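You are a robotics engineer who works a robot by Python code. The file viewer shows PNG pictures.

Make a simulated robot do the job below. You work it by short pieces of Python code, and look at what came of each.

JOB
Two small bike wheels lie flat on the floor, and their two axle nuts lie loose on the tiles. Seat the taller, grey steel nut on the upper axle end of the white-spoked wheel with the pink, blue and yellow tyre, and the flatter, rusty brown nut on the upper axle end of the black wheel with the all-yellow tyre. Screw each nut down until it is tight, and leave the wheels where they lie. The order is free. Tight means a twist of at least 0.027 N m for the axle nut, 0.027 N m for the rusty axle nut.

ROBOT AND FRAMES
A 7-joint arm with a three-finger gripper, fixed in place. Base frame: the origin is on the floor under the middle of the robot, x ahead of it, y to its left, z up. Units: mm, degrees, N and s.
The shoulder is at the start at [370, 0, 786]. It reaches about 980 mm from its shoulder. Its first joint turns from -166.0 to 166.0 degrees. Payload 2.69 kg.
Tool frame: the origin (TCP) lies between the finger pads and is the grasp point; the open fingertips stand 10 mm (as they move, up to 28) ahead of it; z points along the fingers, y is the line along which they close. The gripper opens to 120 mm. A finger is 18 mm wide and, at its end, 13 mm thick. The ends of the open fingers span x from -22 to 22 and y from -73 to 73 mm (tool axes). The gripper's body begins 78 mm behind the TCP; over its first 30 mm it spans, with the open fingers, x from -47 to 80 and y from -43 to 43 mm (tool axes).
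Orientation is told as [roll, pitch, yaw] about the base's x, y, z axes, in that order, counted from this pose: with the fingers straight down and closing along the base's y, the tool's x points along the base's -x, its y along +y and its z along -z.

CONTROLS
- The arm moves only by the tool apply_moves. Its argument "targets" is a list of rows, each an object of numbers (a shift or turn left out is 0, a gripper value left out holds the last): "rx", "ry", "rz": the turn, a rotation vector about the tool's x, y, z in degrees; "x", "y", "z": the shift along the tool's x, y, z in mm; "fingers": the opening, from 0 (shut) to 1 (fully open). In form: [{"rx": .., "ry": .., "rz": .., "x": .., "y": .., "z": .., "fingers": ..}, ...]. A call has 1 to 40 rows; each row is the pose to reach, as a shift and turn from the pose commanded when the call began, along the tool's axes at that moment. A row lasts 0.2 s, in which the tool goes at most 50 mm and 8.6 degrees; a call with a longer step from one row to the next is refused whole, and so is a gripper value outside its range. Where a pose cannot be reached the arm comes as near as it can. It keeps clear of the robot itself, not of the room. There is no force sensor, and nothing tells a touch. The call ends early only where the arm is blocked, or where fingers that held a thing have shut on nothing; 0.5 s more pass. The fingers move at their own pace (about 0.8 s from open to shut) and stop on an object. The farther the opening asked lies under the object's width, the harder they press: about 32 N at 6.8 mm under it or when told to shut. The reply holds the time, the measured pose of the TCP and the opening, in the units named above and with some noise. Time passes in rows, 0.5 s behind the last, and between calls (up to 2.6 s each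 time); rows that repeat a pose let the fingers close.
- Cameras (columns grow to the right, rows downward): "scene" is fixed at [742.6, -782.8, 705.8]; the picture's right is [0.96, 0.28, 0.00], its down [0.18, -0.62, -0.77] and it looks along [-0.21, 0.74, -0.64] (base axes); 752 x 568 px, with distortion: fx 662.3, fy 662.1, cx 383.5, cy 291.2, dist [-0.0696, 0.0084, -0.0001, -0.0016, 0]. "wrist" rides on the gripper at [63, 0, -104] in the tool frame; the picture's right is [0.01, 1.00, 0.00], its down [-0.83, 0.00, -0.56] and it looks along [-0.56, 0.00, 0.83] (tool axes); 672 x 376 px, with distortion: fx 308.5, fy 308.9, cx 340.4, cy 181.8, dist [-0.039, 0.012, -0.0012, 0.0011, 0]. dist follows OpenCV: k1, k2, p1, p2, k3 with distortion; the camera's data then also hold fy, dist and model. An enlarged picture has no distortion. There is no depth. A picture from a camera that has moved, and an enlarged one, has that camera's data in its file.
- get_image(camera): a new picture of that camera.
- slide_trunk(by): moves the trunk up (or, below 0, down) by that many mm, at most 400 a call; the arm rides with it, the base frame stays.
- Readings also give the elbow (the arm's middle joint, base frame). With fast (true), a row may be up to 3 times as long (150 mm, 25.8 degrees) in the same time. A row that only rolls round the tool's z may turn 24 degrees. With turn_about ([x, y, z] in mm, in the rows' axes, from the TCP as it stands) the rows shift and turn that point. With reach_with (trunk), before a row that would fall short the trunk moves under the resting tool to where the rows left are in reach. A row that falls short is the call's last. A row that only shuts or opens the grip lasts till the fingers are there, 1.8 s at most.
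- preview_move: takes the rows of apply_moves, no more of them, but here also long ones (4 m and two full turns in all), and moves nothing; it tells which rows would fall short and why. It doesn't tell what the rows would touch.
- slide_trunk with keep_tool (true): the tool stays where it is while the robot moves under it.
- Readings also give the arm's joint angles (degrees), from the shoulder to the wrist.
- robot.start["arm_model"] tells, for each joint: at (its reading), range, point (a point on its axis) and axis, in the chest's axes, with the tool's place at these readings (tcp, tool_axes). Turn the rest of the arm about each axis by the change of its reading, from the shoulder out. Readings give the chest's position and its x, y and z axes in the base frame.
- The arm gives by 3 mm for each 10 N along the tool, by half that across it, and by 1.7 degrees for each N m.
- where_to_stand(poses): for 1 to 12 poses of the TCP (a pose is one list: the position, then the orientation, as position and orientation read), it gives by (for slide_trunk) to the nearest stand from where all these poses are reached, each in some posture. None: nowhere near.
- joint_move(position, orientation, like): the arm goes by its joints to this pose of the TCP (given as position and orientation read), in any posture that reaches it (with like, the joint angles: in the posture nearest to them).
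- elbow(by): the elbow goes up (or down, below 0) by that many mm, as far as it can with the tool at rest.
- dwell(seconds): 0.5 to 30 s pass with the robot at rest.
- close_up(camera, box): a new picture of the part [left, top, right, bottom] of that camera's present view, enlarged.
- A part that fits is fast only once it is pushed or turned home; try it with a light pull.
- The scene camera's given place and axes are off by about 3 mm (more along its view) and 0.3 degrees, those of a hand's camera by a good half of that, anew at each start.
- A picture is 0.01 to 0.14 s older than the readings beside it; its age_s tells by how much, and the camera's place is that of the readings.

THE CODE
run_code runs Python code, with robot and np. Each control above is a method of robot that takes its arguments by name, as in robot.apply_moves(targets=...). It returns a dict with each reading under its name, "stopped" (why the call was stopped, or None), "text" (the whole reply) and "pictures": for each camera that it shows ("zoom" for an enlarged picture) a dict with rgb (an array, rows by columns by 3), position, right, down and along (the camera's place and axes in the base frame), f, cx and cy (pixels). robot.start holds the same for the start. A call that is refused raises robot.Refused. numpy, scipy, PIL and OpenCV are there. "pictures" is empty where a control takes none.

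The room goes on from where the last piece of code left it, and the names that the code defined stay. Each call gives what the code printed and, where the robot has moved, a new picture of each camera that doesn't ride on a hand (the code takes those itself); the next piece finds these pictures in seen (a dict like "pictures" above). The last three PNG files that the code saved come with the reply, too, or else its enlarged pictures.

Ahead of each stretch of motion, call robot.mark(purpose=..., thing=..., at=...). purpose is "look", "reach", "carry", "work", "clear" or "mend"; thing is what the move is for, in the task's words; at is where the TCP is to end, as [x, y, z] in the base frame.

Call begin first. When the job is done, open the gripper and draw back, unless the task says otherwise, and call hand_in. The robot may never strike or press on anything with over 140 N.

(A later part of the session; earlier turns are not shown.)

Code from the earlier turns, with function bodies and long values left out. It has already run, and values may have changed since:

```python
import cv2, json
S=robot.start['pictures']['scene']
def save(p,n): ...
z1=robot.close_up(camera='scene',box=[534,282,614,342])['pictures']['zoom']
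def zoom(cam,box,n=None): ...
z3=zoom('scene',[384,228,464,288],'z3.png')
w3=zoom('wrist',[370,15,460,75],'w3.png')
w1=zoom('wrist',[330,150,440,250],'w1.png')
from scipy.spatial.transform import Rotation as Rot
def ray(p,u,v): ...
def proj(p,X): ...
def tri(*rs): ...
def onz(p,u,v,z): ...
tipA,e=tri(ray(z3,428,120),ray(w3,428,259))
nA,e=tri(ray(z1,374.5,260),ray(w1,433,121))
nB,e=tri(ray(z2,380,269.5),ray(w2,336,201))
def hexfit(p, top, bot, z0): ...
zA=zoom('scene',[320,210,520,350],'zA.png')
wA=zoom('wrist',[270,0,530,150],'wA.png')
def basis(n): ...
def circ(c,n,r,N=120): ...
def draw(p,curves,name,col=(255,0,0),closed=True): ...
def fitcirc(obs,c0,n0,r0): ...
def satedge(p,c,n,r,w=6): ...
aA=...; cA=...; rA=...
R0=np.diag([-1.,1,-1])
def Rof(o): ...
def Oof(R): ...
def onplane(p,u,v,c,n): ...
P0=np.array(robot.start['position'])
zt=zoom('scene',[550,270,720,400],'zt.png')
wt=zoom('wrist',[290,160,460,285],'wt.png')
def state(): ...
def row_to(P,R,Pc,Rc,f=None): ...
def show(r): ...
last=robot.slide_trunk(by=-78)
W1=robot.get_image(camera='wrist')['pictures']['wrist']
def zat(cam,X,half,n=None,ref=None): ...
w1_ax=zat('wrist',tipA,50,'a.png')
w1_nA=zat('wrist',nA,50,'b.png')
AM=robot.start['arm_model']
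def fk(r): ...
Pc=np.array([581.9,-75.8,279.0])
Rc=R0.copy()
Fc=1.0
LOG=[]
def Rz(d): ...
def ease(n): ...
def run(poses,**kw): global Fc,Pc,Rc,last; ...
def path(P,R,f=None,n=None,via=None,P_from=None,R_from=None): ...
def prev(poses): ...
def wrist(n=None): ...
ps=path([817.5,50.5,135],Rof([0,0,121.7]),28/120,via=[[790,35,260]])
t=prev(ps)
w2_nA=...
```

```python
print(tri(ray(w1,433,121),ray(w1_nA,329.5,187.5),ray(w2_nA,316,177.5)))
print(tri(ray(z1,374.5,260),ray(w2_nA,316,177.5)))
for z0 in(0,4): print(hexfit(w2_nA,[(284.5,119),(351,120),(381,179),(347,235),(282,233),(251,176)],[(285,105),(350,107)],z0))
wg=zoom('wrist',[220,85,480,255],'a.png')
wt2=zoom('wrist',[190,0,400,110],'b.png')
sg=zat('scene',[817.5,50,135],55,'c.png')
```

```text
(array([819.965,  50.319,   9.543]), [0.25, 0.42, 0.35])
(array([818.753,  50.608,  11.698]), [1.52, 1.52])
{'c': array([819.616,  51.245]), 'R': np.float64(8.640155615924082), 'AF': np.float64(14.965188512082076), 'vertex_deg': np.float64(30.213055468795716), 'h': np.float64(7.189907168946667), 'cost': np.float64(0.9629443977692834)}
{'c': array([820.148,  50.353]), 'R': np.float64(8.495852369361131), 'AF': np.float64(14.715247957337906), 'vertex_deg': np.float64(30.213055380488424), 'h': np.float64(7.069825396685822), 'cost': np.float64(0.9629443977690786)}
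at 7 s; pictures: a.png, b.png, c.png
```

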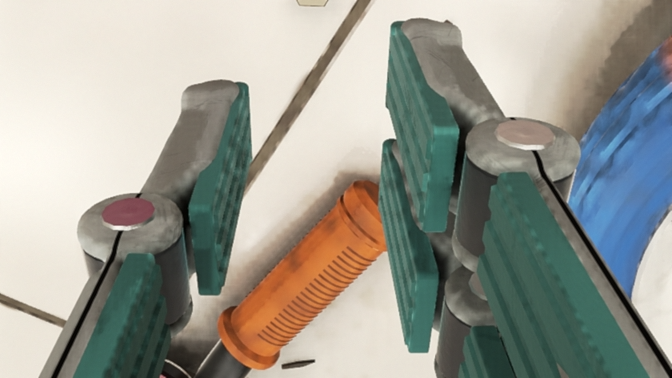

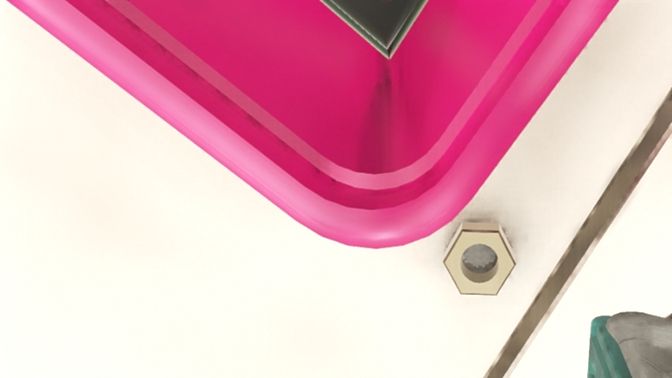

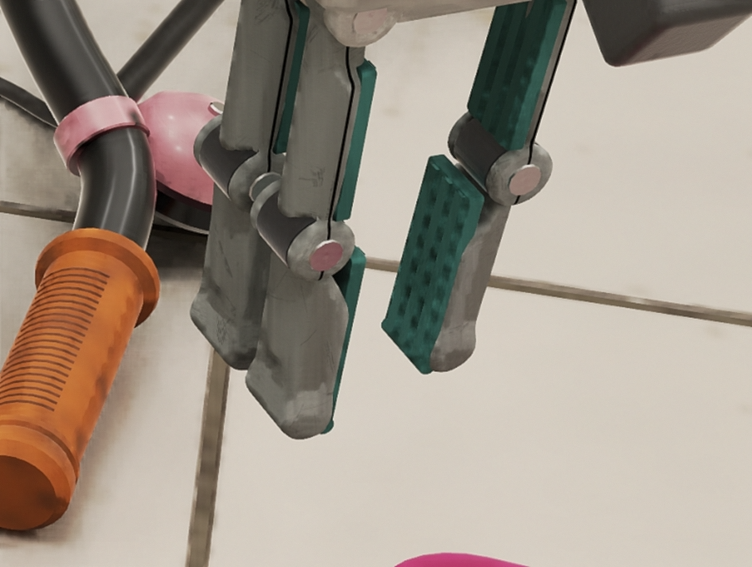

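```python
def T(X): return Rc.T@(np.array(X)-Pc)
for nm,a_,b_ in[('tip+9',(248,85),(426,373)),('cap1',(128,212),(525,180)),('cap2',(524,135),(326,256)),('pairtip',(392,24),(332,430))]:
    X,e=tri(ray(wg,*a_),ray(sg,*b_));print(nm,T(X),e)
for uv,x in[((248,84),9),((392,23),22),((386,103),4),((384,141),-4),((128,212),11),((524,135),24)]:
    print(uv,T(onplane(wg,*uv,Pc+Rc[:,0]*x,Rc[:,0])))
rim=[(8,2),(150,106),(310,227),(345,244),(380,248),(415,242),(450,223),(480,187),(550,92),(616,2)]
for z in(62,68,72):
    print(z,[tuple(np.round(onz(wt2,u,v,z)[:2],1).tolist()) for u,v in rim])
    print('  tool',[tuple(np.round(T(onz(wt2,u,v,z)+Pc-[820,50.7,135])[:2],1).tolist()) for u,v in rim])
    print('  wt',[tuple(np.round(onz(wt,u,v,z)[:2],1).tolist()) for u,v in[(330,130),(420,139),(443,149),(450,168),(430,240)]])
    print('  zt',[tuple(np.round(onz(zt,u,v,z)[:2],1).tolist()) for u,v in[(146,200),(172,100),(186,81),(215,77),(400,116)]])
```

```text
tip+9 [  7.963 -13.951  22.669] [1.12, 1.12]
cap1 [ 10.126 -25.452 -27.892] [2.02, 2.02]
cap2 [ 20.041  27.245 -24.565] [1.84, 1.84]
pairtip [19.256 14.549 24.609] [1.6, 1.6]
(248, 84) [  9.    -14.67   22.893]
(392, 23) [22.    13.083 20.879]
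(386, 103) [ 4.    13.362 24.889]
(384, 141) [-4.    13.278 23.376]
(128, 212) [ 11.    -27.019 -26.455]
(524, 135) [ 24.     24.735 -28.674]
62 [(910.9, 43.3), (886.6, 45.6), (855.7, 49.0), (849.2, 48.4), (843.6, 45.7), (838.8, 41.5), (835.1, 35.5), (833.8, 27.7), (831.7, 9.2), (829.9, -6.7)]
  tool [(54.0, -73.5), (39.4, -54.0), (20.2, -29.5), (17.3, -23.6), (16.6, -17.4), (17.7, -11.2), (20.9, -4.9), (26.8, 0.4), (41.5, 11.9), (54.0, 21.7)]
  wt [(826.4, -20.2), (832.3, 29.4), (839.3, 42.9), (852.8, 48.6), (908.1, 44.3)]
  zt [(826.5, -20.2), (832.6, 36.4), (836.9, 48.6), (846.8, 53.7), (910.1, 49.6)]
68 [(908.9, 41.8), (885.5, 44.0), (855.6, 47.3), (849.3, 46.7), (843.8, 44.1), (839.2, 40.1), (835.7, 34.2), (834.4, 26.7), (832.4, 8.8), (830.7, -6.5)]
  tool [(54.3, -70.9), (40.1, -52.2), (21.6, -28.5), (18.8, -22.8), (18.1, -16.8), (19.1, -10.7), (22.3, -4.7), (28.0, 0.4), (42.1, 11.5), (54.3, 21.0)]
  wt [(821.8, -21.0), (827.6, 27.8), (834.4, 41.1), (847.8, 46.7), (902.2, 42.5)]
  zt [(825.8, -27.3), (831.8, 28.8), (836.1, 40.8), (845.8, 46.0), (908.5, 41.9)]
72 [(907.5, 40.8), (884.7, 42.9), (855.5, 46.1), (849.3, 45.5), (844.0, 43.0), (839.5, 39.1), (836.1, 33.4), (834.8, 26.0), (832.8, 8.6), (831.2, -6.4)]
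  tool [(54.4, -69.3), (40.6, -50.9), (22.5, -27.8), (19.8, -22.2), (19.1, -16.4), (20.1, -10.5), (23.2, -4.6), (28.8, 0.4), (42.6, 11.2), (54.5, 20.5)]
  wt [(818.7, -21.6), (824.5, 26.7), (831.2, 39.9), (844.4, 45.5), (898.3, 41.3)]
  zt [(825.2, -32.0), (831.2, 23.7), (835.5, 35.7), (845.2, 40.8), (907.5, 36.7)]
at 7 s; pictures: none, as the robot has not moved
```

```python
robot.mark(purpose='reach',thing='grey steel axle nut',at=[819.6,51,28])
show(run(path([819.5,51.2,35],Rof([0,0,121.0]),None,n=7,via=[[816.5,55,80]])))
W3=wrist('w.png'); print(W3['position'],T(W3['position']))
w3_nA=zat('wrist',[819.5,51,12],80,'a.png')
s3=zat('scene',[817.5,50,22],50,'b.png')
```

```text
{'stopped': None, 'time_s': 8.9, 'position': [817.2, 50.9, 34.3], 'orientation': [0.3, -0.1, 121.0], 'width': 28.6, 'joint angles': [-0.1, 98.5, 7.8, 76.4, -56.1, 9.4, -66.2], 'trunk travel left (down, up)': [-5.0, 581.0]}
[851.8  -2.6 139.4] [  62.751    0.023 -104.4  ]
at 9 s; pictures: scene, w.png, a.png, b.png
```

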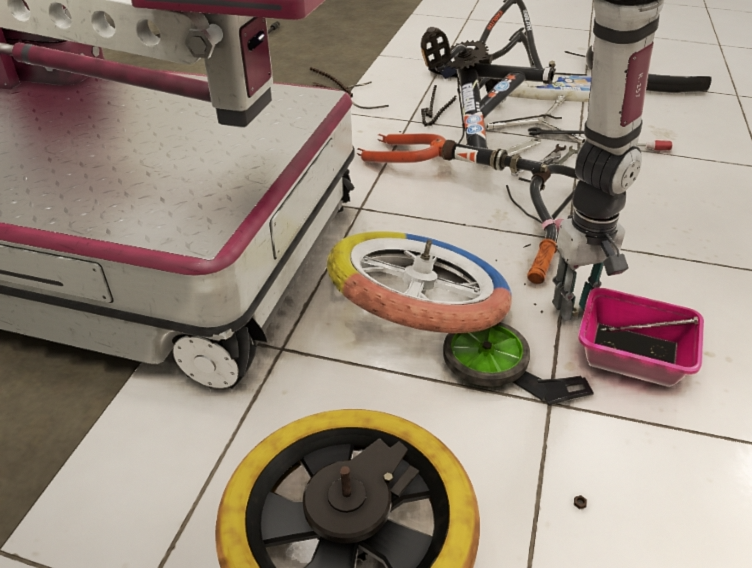

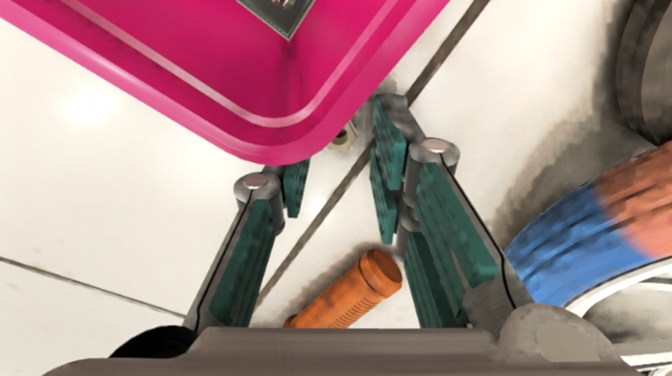

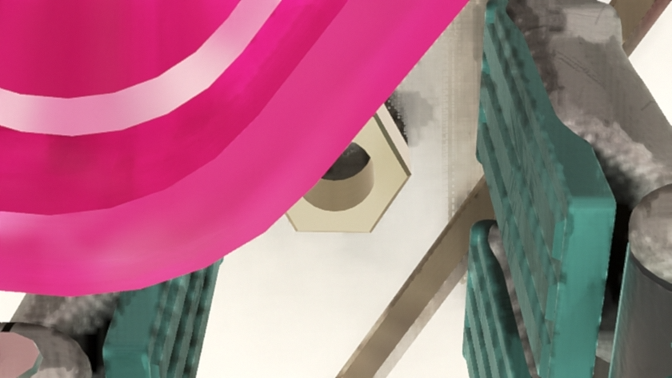

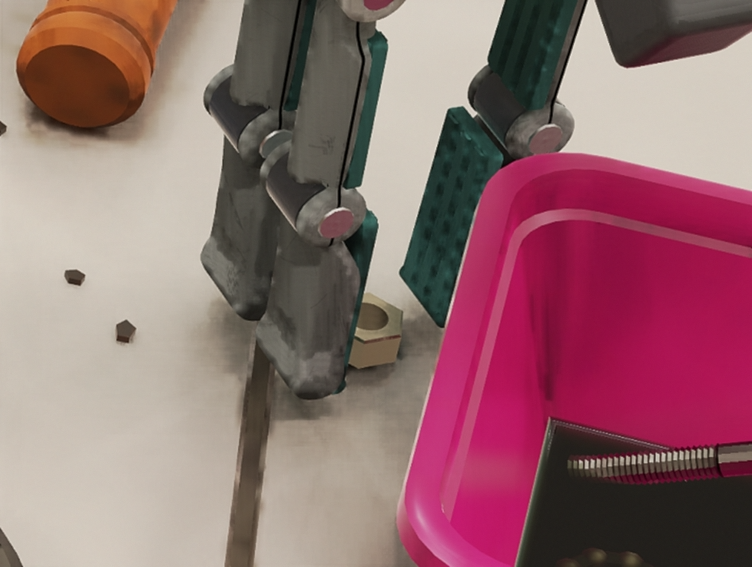

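```python
for a_,b_ in[((282,233),(296,231)),((347,235),(371,232)),((381,179),(411,174))]:
    X,e=tri(ray(w2_nA,*a_),ray(w3_nA,*b_));print(X,e,T(X))
X,e=tri(ray(w1,433,121),ray(w1_nA,329.5,187.5),ray(w2_nA,316,177.5),ray(w3_nA,335,173.5));print(X,e,T(X))
for z in(7.2,9.5,11): print(z,T(onz(w3_nA,335,173.5,z)),np.linalg.norm(onz(w3_nA,296,231,z)-onz(w3_nA,411,174,z)))
print(proj(s3,[Pc+Rc@np.array(t) for t in[(9,-14,23.5),(-9,-14,23.5),(22,14,23.5),(11,-26,-27.5),(24,26,-27.5)]]))
print('obs',(441,326),(399,273),(344,391),(546,140),(337,222))
print(proj(s3,[X,onz(z1,374.5,260,9)]))
```

```text
[819.526  59.824   7.162] [0.17, 0.17] [-7.378 -4.464 27.838]
[811.963  55.46    7.121] [0.1, 0.1] [-7.533  4.266 27.879]
[812.205  46.643   7.822] [0.1, 0.1] [ 0.149  8.601 27.178]
[819.922  50.28    9.589] [0.25, 0.41, 0.38, 0.09] [ 1.006  0.112 25.411]
7.2 [-0.086  0.198 27.8  ] 14.909653962710893
9.5 [ 1.007  0.195 25.5  ] 14.650257562451927
11 [ 1.72   0.193 24.   ] 14.48108599706567
[[456.268 334.915]
 [415.827 281.209]
 [365.766 397.684]
 [562.342 147.472]
 [363.481 229.161]]
obs (441, 326) (399, 273) (344, 391) (546, 140) (337, 222)
[[376.779 328.834]
 [366.573 316.174]]
at 9 s; pictures: none, as the robot has not moved
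```

```python
robot.mark(purpose='reach',thing='grey steel axle nut',at=[820.4,50.2,28])
ps=path([820.4,50.2,28],Rof([0,0,120.5]),None,n=3)
ps+=[(ps[-1][0],ps[-1][1],10/120)]
show(run(ps))
W4=wrist('w.png'); print(W4['position'],T(W4['position']))
w4_nA=zat('wrist',[819.5,51,8],60,'a.png')
s4=zat('scene',[817.5,50,22],50,'b.png')
```

```text
{'stopped': None, 'time_s': 10.4, 'position': [820.3, 51.6, 29.5], 'orientation': [0.1, -0.1, 120.5], 'width': 15.2, 'joint angles': [0.1, 99.6, 8.1, 74.9, -56.1, 9.6, -66.4], 'trunk travel left (down, up)': [-5.0, 581.0]}
[851.7  -3.8 132.9] [  62.414    0.438 -104.9  ]
at 10 s; pictures: scene, w.png, a.png, b.png
```

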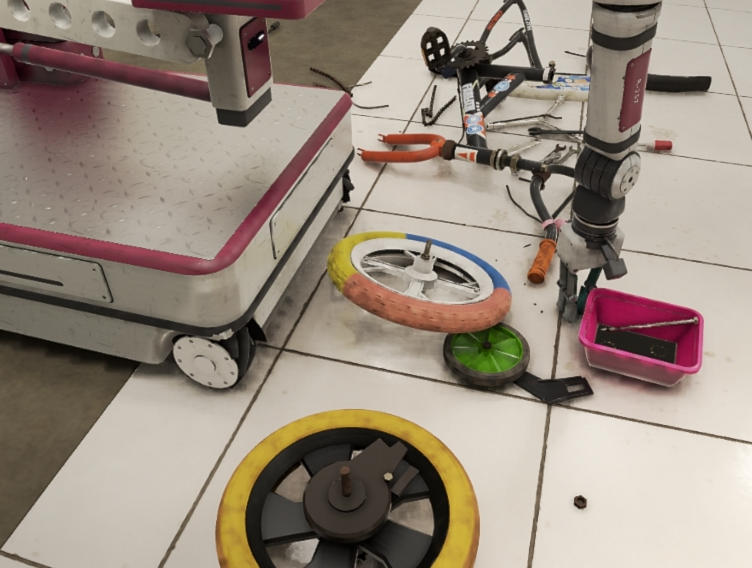

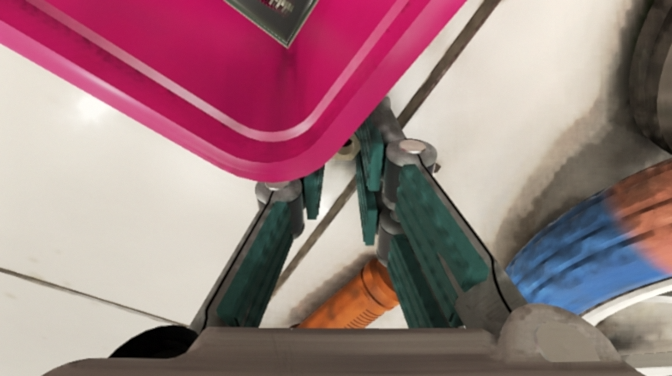

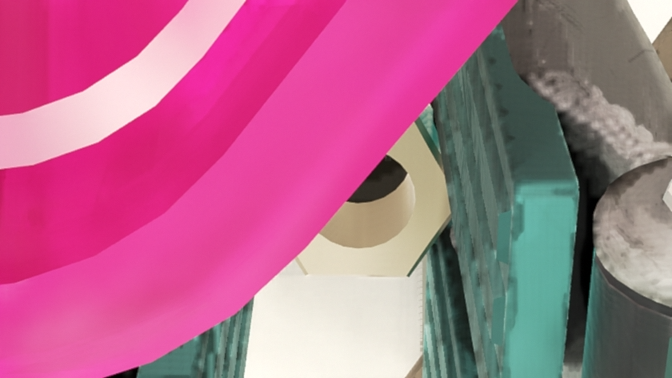

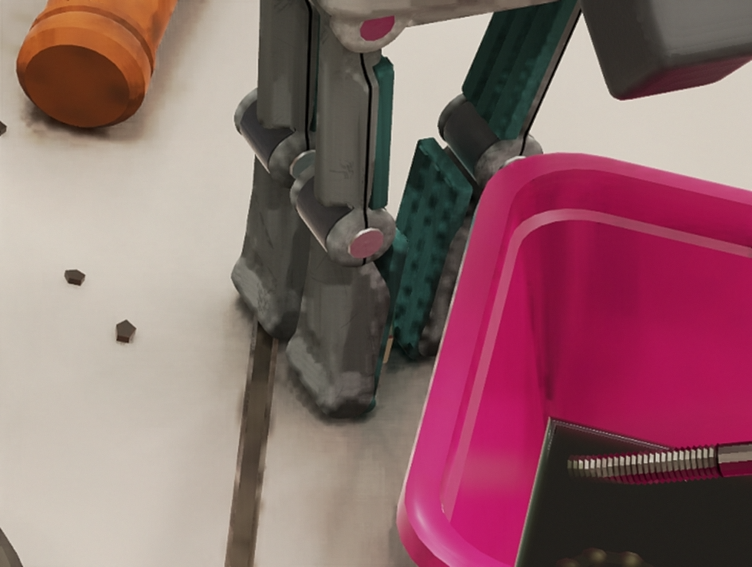

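```python
def Rax(a,yaw):
    a=np.array(a,float);a/=np.linalg.norm(a);k=np.cross([0,0,1],a);s=np.linalg.norm(k)
    Ra=np.eye(3) if s<1e-9 else Rot.from_rotvec(k/s*np.arctan2(s,a[2])).as_matrix()
    return Ra@Rz(yaw)@R0
tipA=np.array([586.2,17.5,123.0])
Ph=tipA+aA*(28.3+18)
ps=path(Ph,Rax(aA,101),None,n=16,via=[[818,54,150],[820,55,230],Ph+aA*70+[30,0,0]])
# keep the hand upright until the fingertips are above the tub
rv=Rot.from_matrix(Rc.T@Rax(aA,101)).as_rotvec()
k0=5; ss=np.r_[np.zeros(k0),ease(16-k0)]
ps=[(P,Rc@Rot.from_rotvec(rv*s).as_matrix(),None) for (P,_,_),s in zip(ps,ss)]
print(np.array([p[0] for p in ps]))
t=prev(ps);print(t)
print(prev(ps+[(Ph-aA*20,Rax(aA,y),None) for y in range(80,-221,-20)]))
print(prev(ps+[(Ph-aA*20,Rax(aA,y),None) for y in range(120,241,10)]))
```

```text
[[820.294  50.369  33.448]
 [819.976  50.821  48.493]
 [819.166  51.452  70.783]
 [816.894  52.126  97.593]
 [811.427  52.685 126.016]
 [800.699  52.957 153.197]
 [783.094  52.762 176.596]
 [758.259  51.934 194.25 ]
 [727.576  50.349 204.993]
 [694.058  47.961 208.591]
 [661.626  44.845 205.767]
 [633.99   41.224 198.099]
 [613.544  37.477 187.824]
 [600.738  34.116 177.536]
 [594.303  31.721 169.83 ]
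 [592.422  30.828 166.901]]
every row is in reach
every row is in reach
every row is in reach
at 10 s; pictures: scene
```

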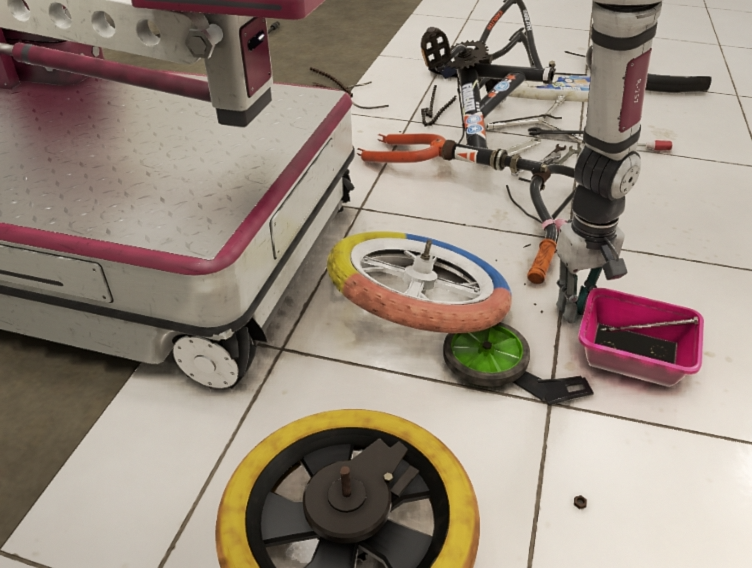

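```python
robot.mark(purpose='carry',thing='grey steel axle nut',at=[float(x) for x in tipA+aA*28])
show(run(ps))
W5=wrist('w.png'); print(W5['position'],T(W5['position']))
w5=zat('wrist',tipA+aA*10,80,'a.png')
s5=zat('scene',tipA+aA*8,45,'b.png')
```

```text
{'stopped': None, 'time_s': 13.9, 'position': [591.7, 31.1, 167.4], 'orientation': [11.1, 15.0, 102.5], 'width': 15.2, 'joint angles': [-39.5, 84.8, -14.3, 123.8, -24.6, -13.0, -41.7], 'trunk travel left (down, up)': [-5.0, 581.0]}
[620.1   2.4 282.6] [  62.325   -0.555 -105.241]
at 14 s; pictures: scene, w.png, a.png, b.png
```

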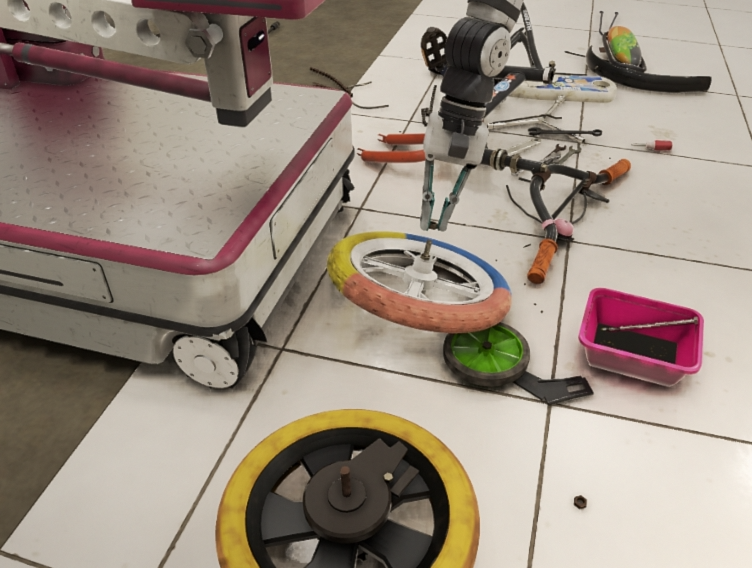

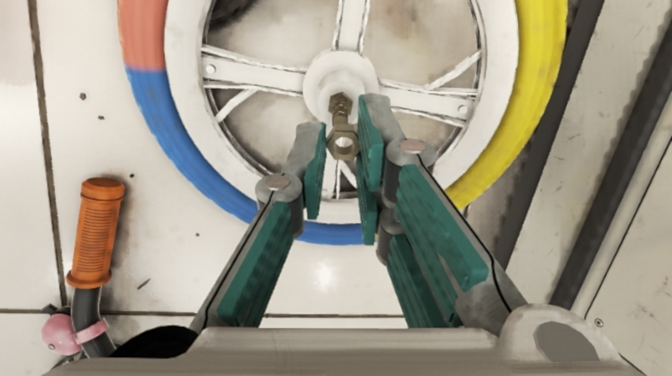

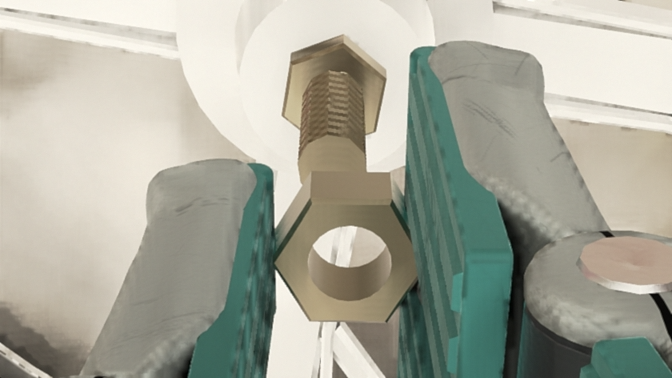

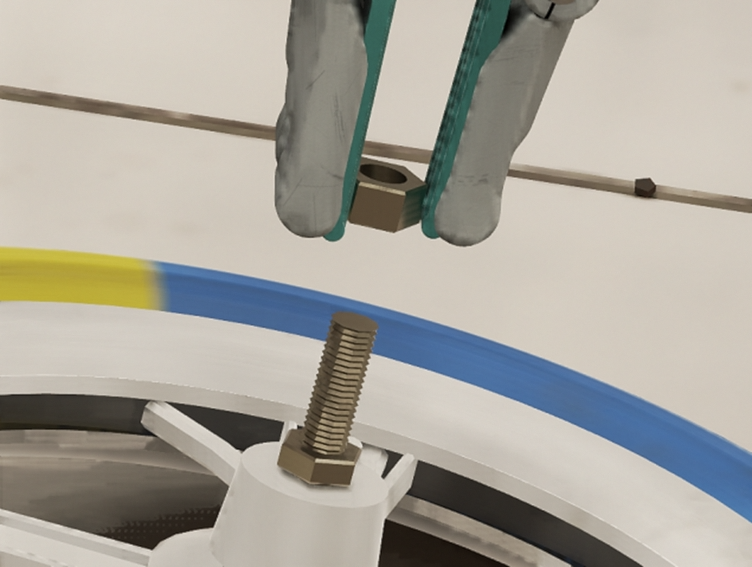

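```python
w5b=zoom('wrist',[285,98,397,162],'a.png')
s5b=zat('scene',tipA+aA*11,30,'b.png')
w5r=zoom('wrist',[120,0,580,258],'c.png')
c_,a_,r_,sd=cA,aA,rA,0
for w in(6,4):
    c_,a_,r_,sd=fitcirc([(p,satedge(p,c_,a_,r_,w)) for p in(w5r,wA)],c_,a_,r_);print(c_,a_,r_,sd)
c_,a_,r_,sd=fitcirc([(p,satedge(p,c_,a_,r_,w)) for p in(w5r,wA,zA)],c_,a_,r_);print(c_,a_,r_,sd)
N,e=tri(ray(w5,349,262),ray(s5,383,175));print('nut top',T(N),e)
X,e=tri(ray(w5,333,168),ray(s5,355.5,321));print('tip',T(X),e,X)
X,e=tri(ray(w5,333,168),ray(w3,428,259),ray(w1_ax,337.5,204));print('tip wrist only',T(X),e,X)
X,e=tri(ray(w5,334,97),ray(z3,393,261));print('base',T(X),e,X)
```

```text
[580.932   2.989  80.152] [0.145 0.271 0.952] 111.10386855874778 0.4209594602069057
[580.936   2.915  80.251] [0.145 0.27  0.952] 111.03346364528507 0.3543357286677293
[579.943   3.649  78.824] [0.139 0.281 0.95 ] 112.09798311866302 0.7747210192554703
nut top [-0.841  2.451 18.75 ] [0.96, 0.96]
tip [-2.145  0.607 47.401] [0.83, 0.83] [585.017  19.108 121.518]
tip wrist only [-0.402 -0.474 45.582] [0.84, 0.37, 0.49] [586.672  18.164 123.489]
base [-1.942  0.567 72.578] [0.66, 0.66] [581.714  11.676  97.69 ]
at 14 s; pictures: a.png, b.png, c.png
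```

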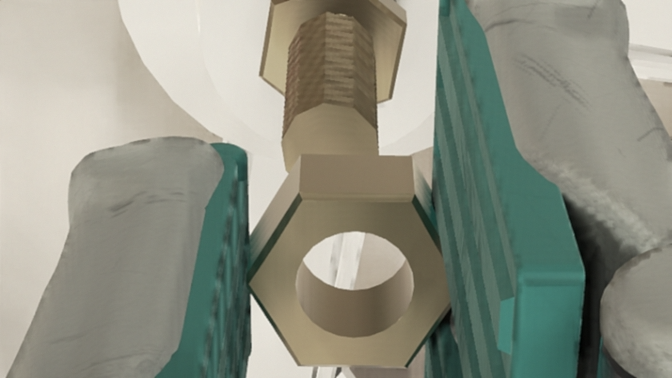

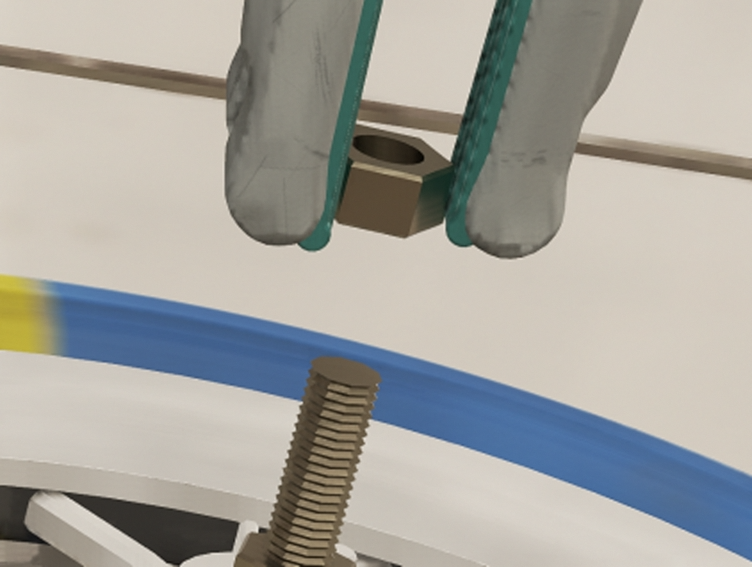

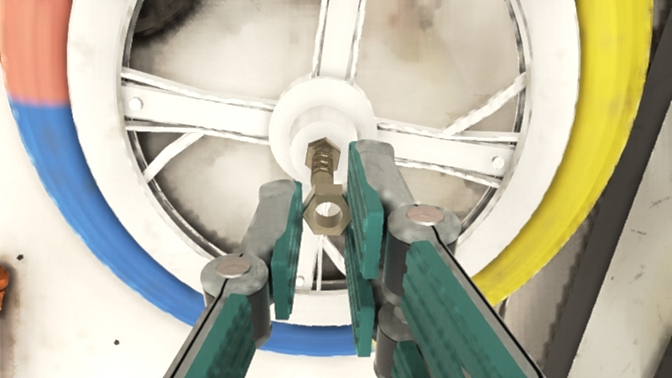

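```python
N,e=tri(ray(w5b,354.5,284.5),ray(s5b,388,150));print('nut top',T(N),e)
X,e=tri(ray(w5b,331,148.5),ray(s5b,346,372));print('tip',T(X),e,X)
d=T(X)-T(N);print(d)
aA=np.array([0.139,0.279,0.950]);aA/=np.linalg.norm(aA)
nb=np.array([-0.3,1.2,27.4])      # nut's lower face centre in the tool frame
tipC=Pc+Rc@(nb+d-[0,0,7.4]); print('tip in commanded frame',tipC)
R=Rax(aA,101)
show(run(path(tipC+aA*2-R@nb,R,None,n=4)))
W6=wrist(); print(T(W6['position']))
w6=zoom('wrist',[285,98,397,162],'a.png')
s6=zat('scene',tipA+aA*0,30,'b.png')
```

```text
nut top [-0.962  2.458 18.612] [0.95, 0.95]
tip [-2.085  0.58  47.541] [0.87, 0.87] [585.036  19.016 121.396]
[-1.123 -1.877 28.929]
tip in commanded frame [586.206  18.197 120.015]
{'stopped': None, 'time_s': 15.2, 'position': [592.3, 26.3, 150.7], 'orientation': [11.3, 14.5, 102.6], 'width': 15.2, 'joint angles': [-38.6, 87.6, -14.2, 121.4, -24.8, -13.8, -41.9], 'trunk travel left (down, up)': [-5.0, 581.0]}
[  62.678   -0.817 -105.932]
at 15 s; pictures: scene, a.png, b.png
```

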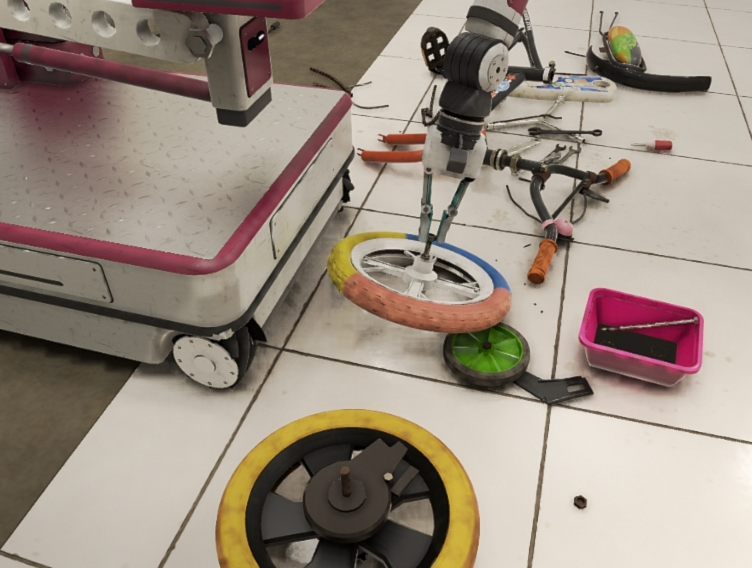

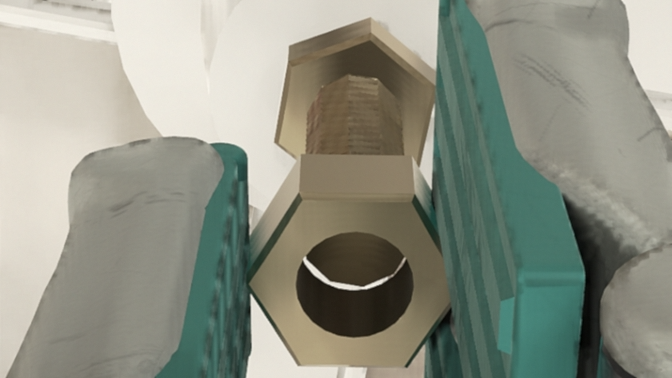

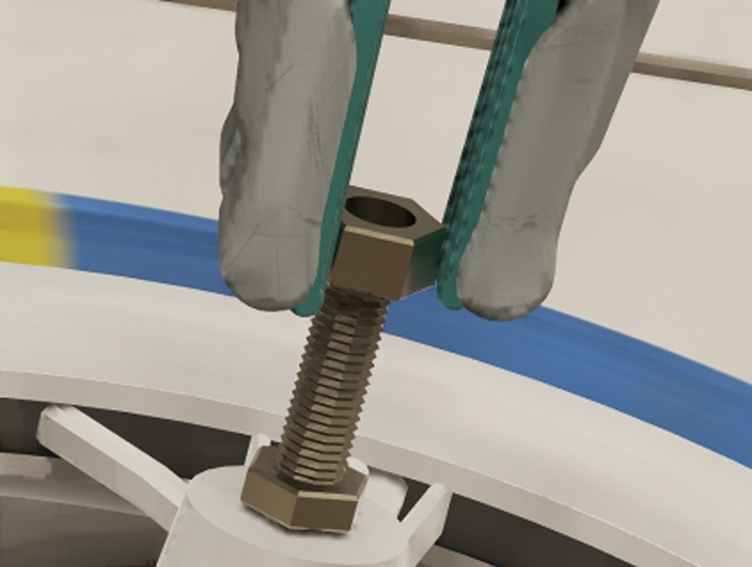

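```python
N,e=tri(ray(w6,354.5,284.5),ray(s6,380,212));print('nut top',T(N),e)
X,e=tri(ray(w6,353,237.5),ray(s5b,346,372));print('tip',T(X),e,X)
d=T(X)-T(N);print(d)
tipC=Pc+Rc@(nb+d-[0,0,7.4]); print('tip in commanded frame',tipC)
def spose(tip,a,yaw,depth,off):
    R=Rax(a,yaw); return tip-a*depth-R@off,R
print(prev([(*spose(tipC,aA,y,1,nb),None) for y in range(101,-130,-22)]))
```

```text
nut top [-0.629  2.168 18.288] [0.89, 0.89]
tip [-1.46   2.269 28.251] [1.01, 1.01] [585.089  19.44  121.022]
[-0.831  0.101  9.963]
tip in commanded frame [585.857  18.81  119.293]
every row is in reach
at 15 s; pictures: scene
```

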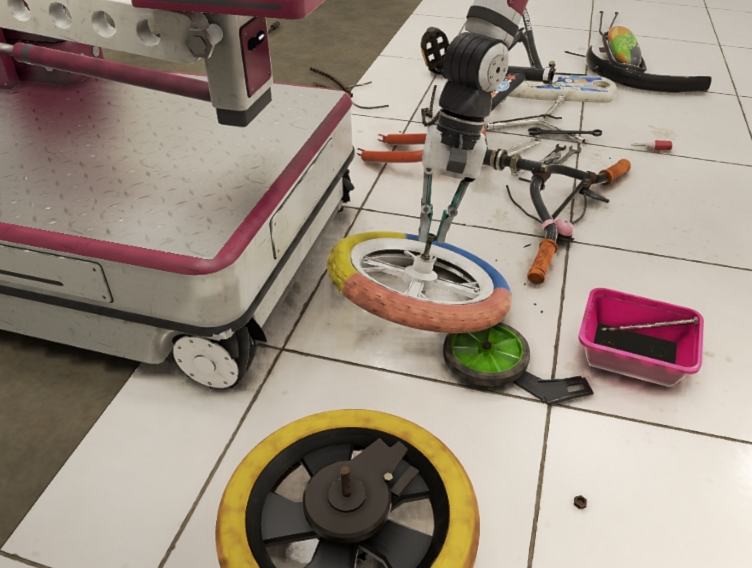

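```python
robot.mark(purpose='carry',thing='grey steel axle nut',at=[float(x) for x in spose(tipC,aA,101,1.5,nb)[0]])
show(run([(*spose(tipC,aA,101,dp,nb),None) for dp in(-1.5,0,1.5)]))
W7=wrist(); print(T(W7['position']))
w7=zoom('wrist',[285,98,397,162],'a.png')
s7=zat('scene',tipA+aA*0,30,'b.png')
```

```text
{'stopped': None, 'time_s': 16.0, 'position': [591.2, 26.2, 144.5], 'orientation': [11.3, 14.5, 102.6], 'width': 15.2, 'joint angles': [-38.6, 88.3, -14.2, 120.8, -24.7, -13.8, -41.8], 'trunk travel left (down, up)': [-5.0, 581.0]}
[  61.868   -0.314 -105.146]
at 16 s; pictures: scene, a.png, b.png
```

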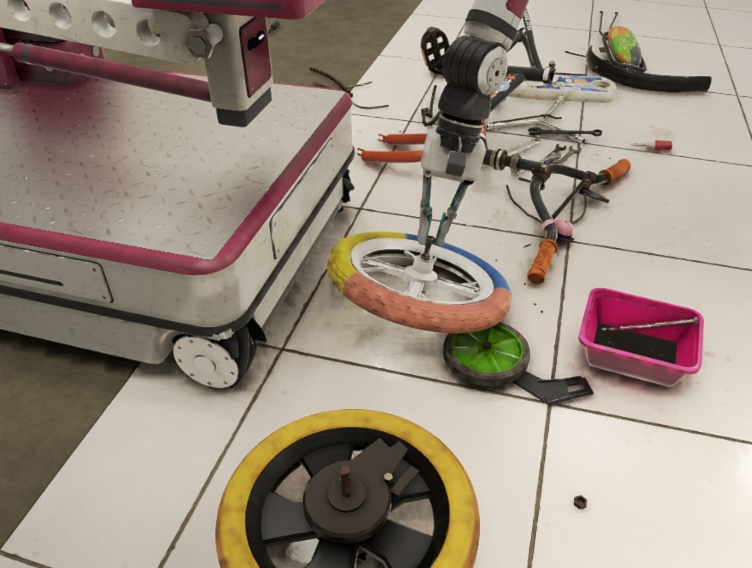

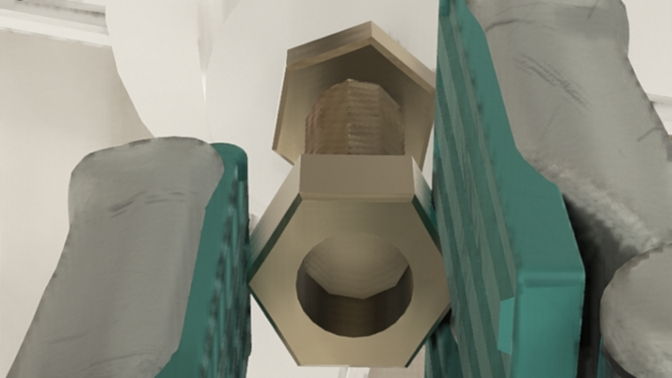

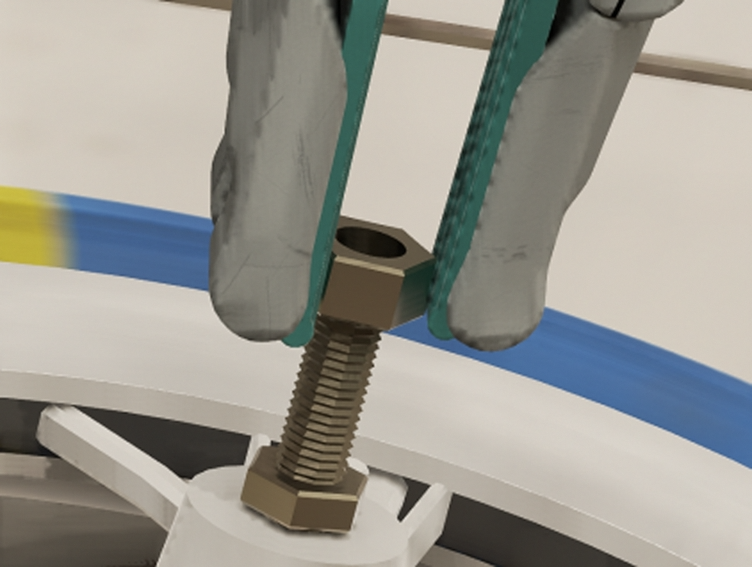

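```python
robot.mark(purpose='work',thing='grey steel axle nut',at=[float(x) for x in spose(tipC,aA,-100,4,nb)[0]])
ys=[101,95,82,64,44,24,4,-16,-36,-56,-72,-79]
dp=[2.8,3.4]+list(np.linspace(3.5,4.0,10))
show(run([(*spose(tipC,aA,y,d_,nb),None) for y,d_ in zip(ys,dp)]))
W8=wrist('w.png'); print(T(W8['position']))
w8=zoom('wrist',[285,98,397,162],'a.png')
s8=zat('scene',tipA+aA*0,30,'b.png')
```

```text
{'stopped': None, 'time_s': 18.9, 'position': [587.6, 25.5, 143.5], 'orientation': [-11.2, -14.5, -77.4], 'width': 15.2, 'joint angles': [-10.1, 86.7, 7.3, 121.3, 54.4, -27.1, 41.1], 'trunk travel left (down, up)': [-5.0, 581.0]}
[  62.426   -1.209 -106.439]
at 19 s; pictures: scene, w.png, a.png, b.png
```

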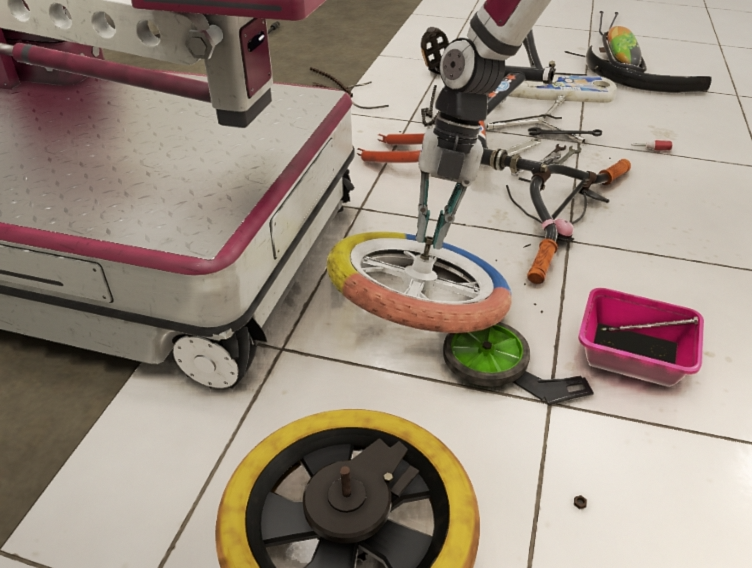

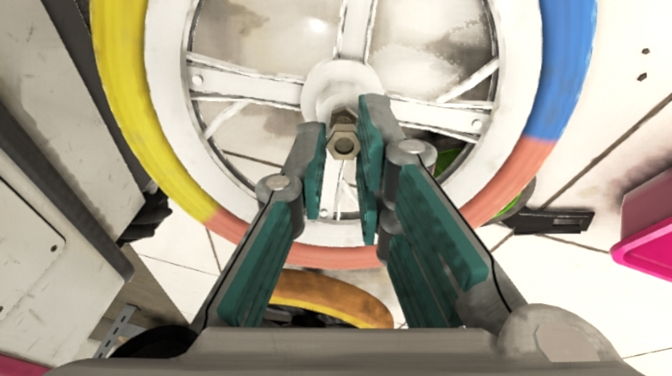

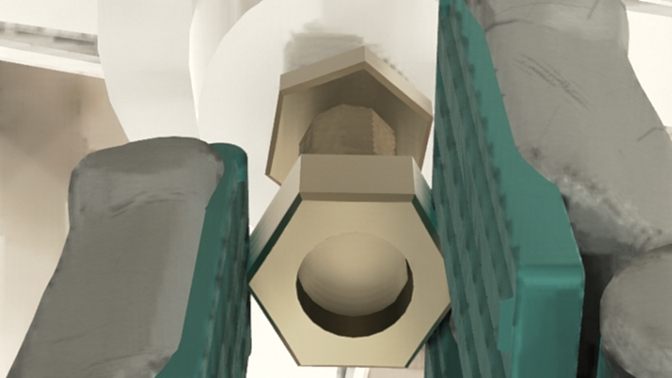

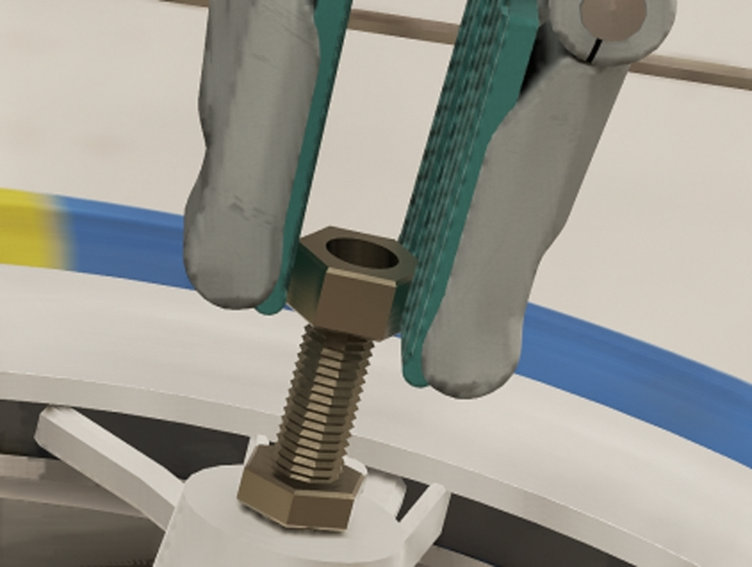

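```python
print(prev([(*spose(tipC,aA,y,4,nb),None) for y in range(-99,-420,-20)]))
print(prev([(*spose(tipC,aA,y,4,nb),None) for y in range(-59,420,20)]))
zA2=zoom('scene',[320,210,520,350],'a.png')
def shift(p,q,uv,h=22,s=40):
    g=lambda z: z['rgb'].astype(np.float32)
    u,v=uv;A=g(p)[v-h:v+h,u-h:u+h];u0=max(u-h-s,0);v0=max(v-h-s,0);B=g(q)[v0:v+h+s,u0:u+h+s]
    m=cv2.matchTemplate(B,A,cv2.TM_CCOEFF_NORMED);j,i=np.unravel_index(m.argmax(),m.shape)
    f=lambda a,b,c:0.5*(a-c)/(a-2*b+c)
    di=f(*m[j,i-1:i+2]) if 0<i<m.shape[1]-1 else 0;dj=f(*m[j-1:j+2,i]) if 0<j<m.shape[0]-1 else 0
    return np.array([u0+i+di-(u-h),v0+j+dj-(v-h),m.max()])
FA=[(172,207),(585,322),(322,120),(680,315),(385,240),(112,275)]
for uv in FA: print(uv,shift(zA,zA2,uv))
```

```text
every row is in reach
every row is in reach
(172, 207) [-0.826  0.603  0.922]
(585, 322) [-0.342 -0.843  0.944]
(322, 120) [0.727 0.873 0.989]
(680, 315) [-0.127 -1.335  0.991]
(385, 240) [-2.482 -0.638  0.921]
(112, 275) [-1.185  0.144  0.975]
at 19 s; pictures: scene, a.png
```

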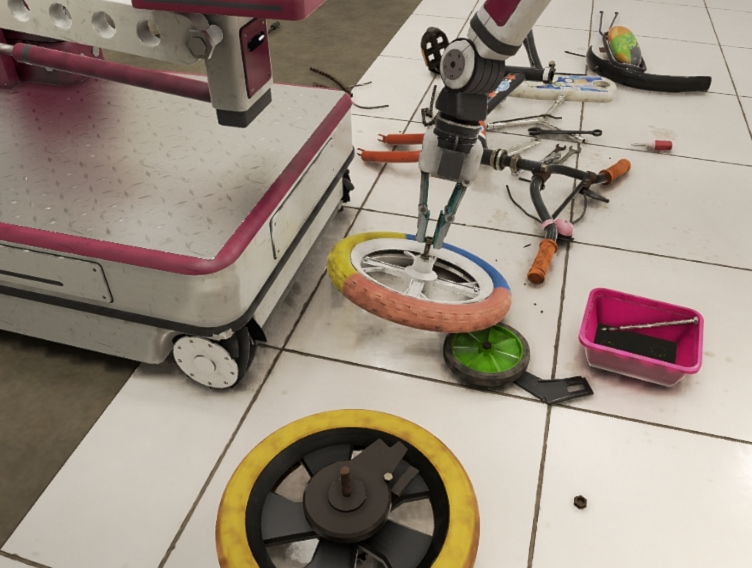

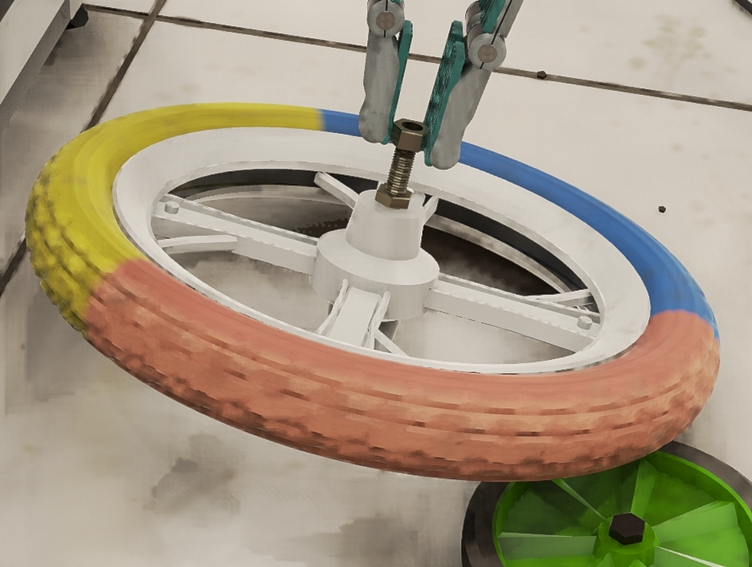

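```python
def fkq(q,r=None):
    r=r or last;Tm=np.eye(4);C=np.array(r['chest axes']).T;c=np.array(r['chest position']);A=[];Pp=[]
    for i in range(7):
        ax=np.array(AM['axis'][i]);ax=ax/np.linalg.norm(ax);pt=np.array(AM['point'][i])
        A.append(C@Tm[:3,:3]@ax);Pp.append(c+C@(Tm[:3,:3]@pt+Tm[:3,3]))
        R=Rot.from_rotvec(ax*np.radians(q[i]-AM['at'][i])).as_matrix();M=np.eye(4);M[:3,:3]=R;M[:3,3]=pt-R@pt;Tm=Tm@M
    P=c+C@(Tm[:3,:3]@np.array(AM['tcp'])+Tm[:3,3]);R=C@Tm[:3,:3]@np.array(AM['tool_axes']).T
    J=np.array([np.r_[np.cross(a_,P-p_)/1000,a_] for a_,p_ in zip(A,Pp)]).T
    return P,R,J,Pp
for sg_ in(-1,1):
    q=np.array([-38.6, 88.3, -14.2, 120.8, -24.7, -13.8, -41.8]);y=101
    for k in range(1,541 if sg_<0 else 301):
        P,R,J,Pp=fkq(q);q=q+np.linalg.pinv(J)@np.r_[0,0,0,aA*sg_];y+=sg_
        if k%60==0: print(y,np.round(q),np.round(Pp[3]))
print(last['elbow'])
```

```text
41 [-32.  87.  -9. 121.   4. -12. -15.] [705. 204. 690.]
-19 [-24.  86.  -4. 121.  32. -15.  12.] [727. 163. 696.]
-79 [-11.  86.   6. 121.  54. -25.  42.] [753.  84. 695.]
-139 [  5.  90.  19. 121.  61. -41.  84.] [760. -21. 672.]
-199 [ 19.  96.  28. 121.  60. -56. 133.] [ 740. -106.  633.]
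-259 [ 31. 104.  36. 121.  58. -70. 184.] [ 700. -171.  585.]
-319 [ 43. 113.  43. 121.  53. -83. 234.] [ 642. -217.  528.]
-379 [ 56. 124.  48. 121.  45. -96. 282.] [ 566. -238.  466.]
-439 [  71.  137.   50.  121.   33. -108.  327.] [ 479. -224.  404.]
161 [-49.  92. -22. 121. -50. -22. -70.] [635. 287. 660.]
221 [ -65.  100.  -33.  121.  -60.  -38. -108.] [551. 337. 609.]
281 [ -78.  109.  -41.  121.  -61.  -54. -155.] [469. 349. 550.]
341 [ -90.  119.  -46.  121.  -58.  -68. -206.] [399. 330. 492.]
401 [-102.  130.  -49.  121.  -54.  -81. -256.] [340. 286. 436.]
[752.7, 74.1, 689.9]
at 19 s; pictures: none, as the robot has not moved
```

```python
import time; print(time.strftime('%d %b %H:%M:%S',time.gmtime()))
def prof(y0,y1,vmax):
    D=abs(y1-y0);n=1
    while True:
        v=np.minimum(1,np.minimum(np.arange(1,n+1),np.arange(n,0,-1))*0.4)
        if v.sum()*vmax>=D: break
        n+=1
    return y0+(y1-y0)*np.cumsum(v)/v.sum()
OPEN=25/120; GRIP=11/120
nb=np.array([0.0,1.1,27.4]); tipC=tipC+Rax(aA,101)@np.array([0.3,-0.1,0])
def turn_rows(tip,a,off,y0,y1,d0,d1,v=16): return [(*spose(tip,a,y,d0+(d1-d0)*(y-y0)/(y1-y0),off),None) for y in prof(y0,y1,v)]
def back_rows(tip,a,off,y0,y1,d0,d1):
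    return [(Pc.copy(),Rc.copy(),OPEN)]+turn_rows(tip,a,off,y0,y1,d0,d1,23.5)
robot.mark(purpose='work',thing='grey steel axle nut',at=[float(x) for x in spose(tipC,aA,-139,4,nb)[0]])
show(run(turn_rows(tipC,aA,nb,-79,-139,4.0,3.8)))
print(T(wrist()['position']))
show(run(back_rows(tipC,aA,nb,-139,221,3.8,3.5)))
W9=wrist('w.png'); print(T(W9['position']))
w9=zoom('wrist',[285,98,397,162],'a.png')
s9=zat('scene',tipA+aA*0,30,'b.png')
zA2=zoom('scene',[320,210,520,350])
for uv in FA: print(uv,shift(zA,zA2,uv))
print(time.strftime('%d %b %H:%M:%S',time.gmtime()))
```

```text
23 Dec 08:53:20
{'stopped': None, 'time_s': 20.5, 'position': [587.3, 25.6, 142.1], 'orientation': [7.1, -16.6, -139.8], 'width': 15.2, 'joint angles': [5.9, 90.5, 19.1, 121.0, 60.8, -42.1, 83.5], 'trunk travel left (down, up)': [-5.0, 581.0]}
[  63.158   -1.11  -105.752]
{'stopped': None, 'time_s': 24.7, 'position': [586.9, 25.1, 143.4], 'orientation': [7.0, -16.9, -139.7], 'width': 25.0, 'joint angles': [-64.2, 99.4, -32.0, 121.0, -60.4, -37.4, -108.2], 'trunk travel left (down, up)': [-5.0, 581.0]}
[  62.836   -1.896 -105.874]
(172, 207) [-0.077 -0.007  0.961]
(585, 322) [0.01  0.036 0.986]
(322, 120) [-0.169  0.041  0.997]
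(680, 315) [0.028 0.049 0.994]
(385, 240) [-0.102  0.084  0.942]
(112, 275) [-0.083  0.042  0.975]
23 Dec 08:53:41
at 25 s; pictures: scene, w.png, a.png, b.png
```

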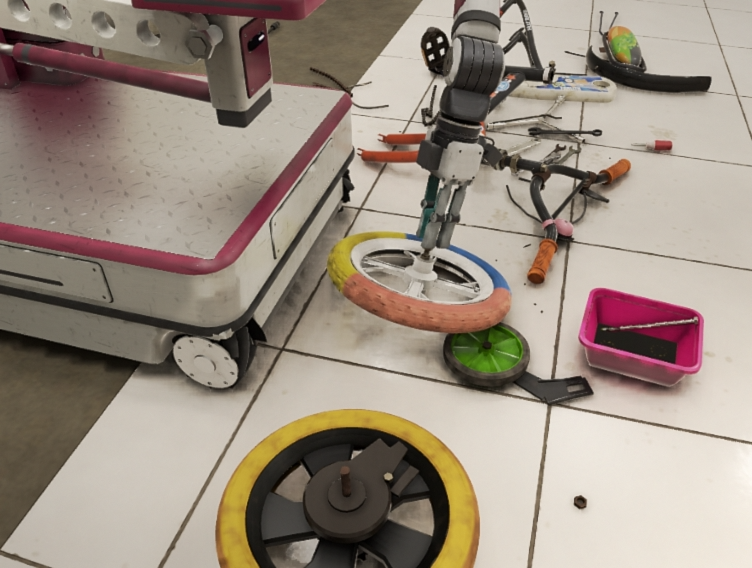

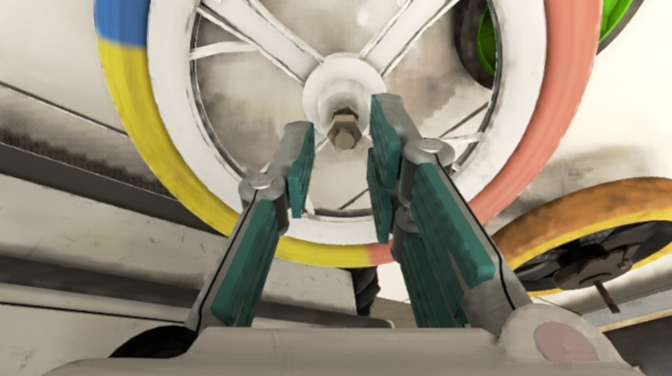

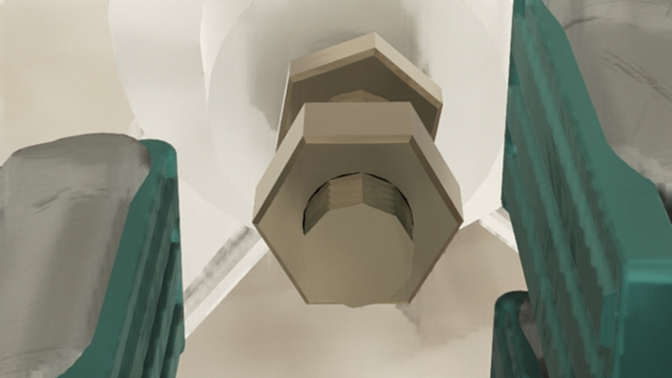

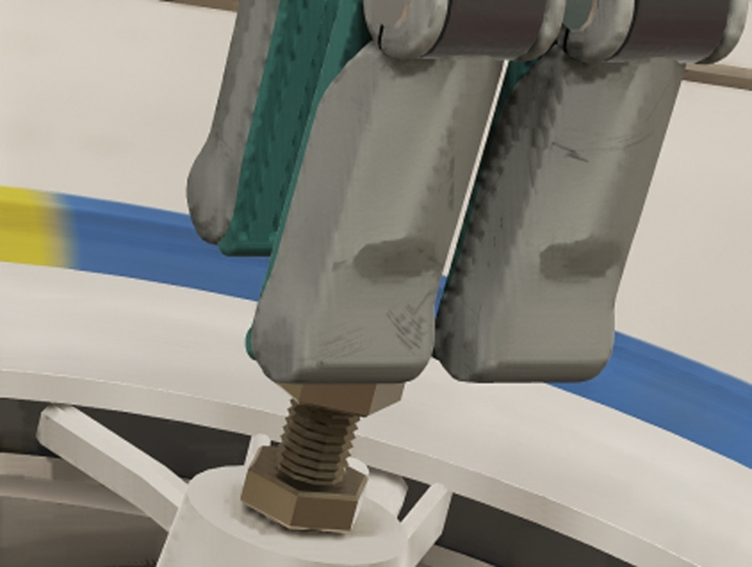

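```python
pp=proj(s9,[tipA,tipA-aA*10]);vA=(pp[1]-pp[0])/10;print(vA)
print('slid',np.array([-17.5,76])@vA/(vA@vA))
print('s7->s8',(np.array([362,253])-[370.5,242])@vA/(vA@vA),'s6->s7',(np.array([370.5,242])-[380,212])@vA/(vA@vA))
for z in(28,29,30,31): print(z,T(onplane(w9,358,222,Pc+Rc[:,2]*z,Rc[:,2])))
print(T(onplane(w8,354.5,284.5,LOG[-3][0]+LOG[-3][1][:,2]*20,Rc[:,2])))
print('gap',(np.array([313,473])-[333,396])@vA/(vA@vA))
```

```text
[-2.001  7.516]
slid 10.020747056212892
s7->s8 1.6477290529622175 s6->s7 4.041290089070777
28 [-0.705  0.601 28.   ]
29 [-1.179  0.62  29.   ]
30 [-1.654  0.639 30.   ]
31 [-2.129  0.657 31.   ]
[-1.093  3.005 20.5  ]
gap 10.227668925160936
at 25 s; pictures: none, as the robot has not moved
```

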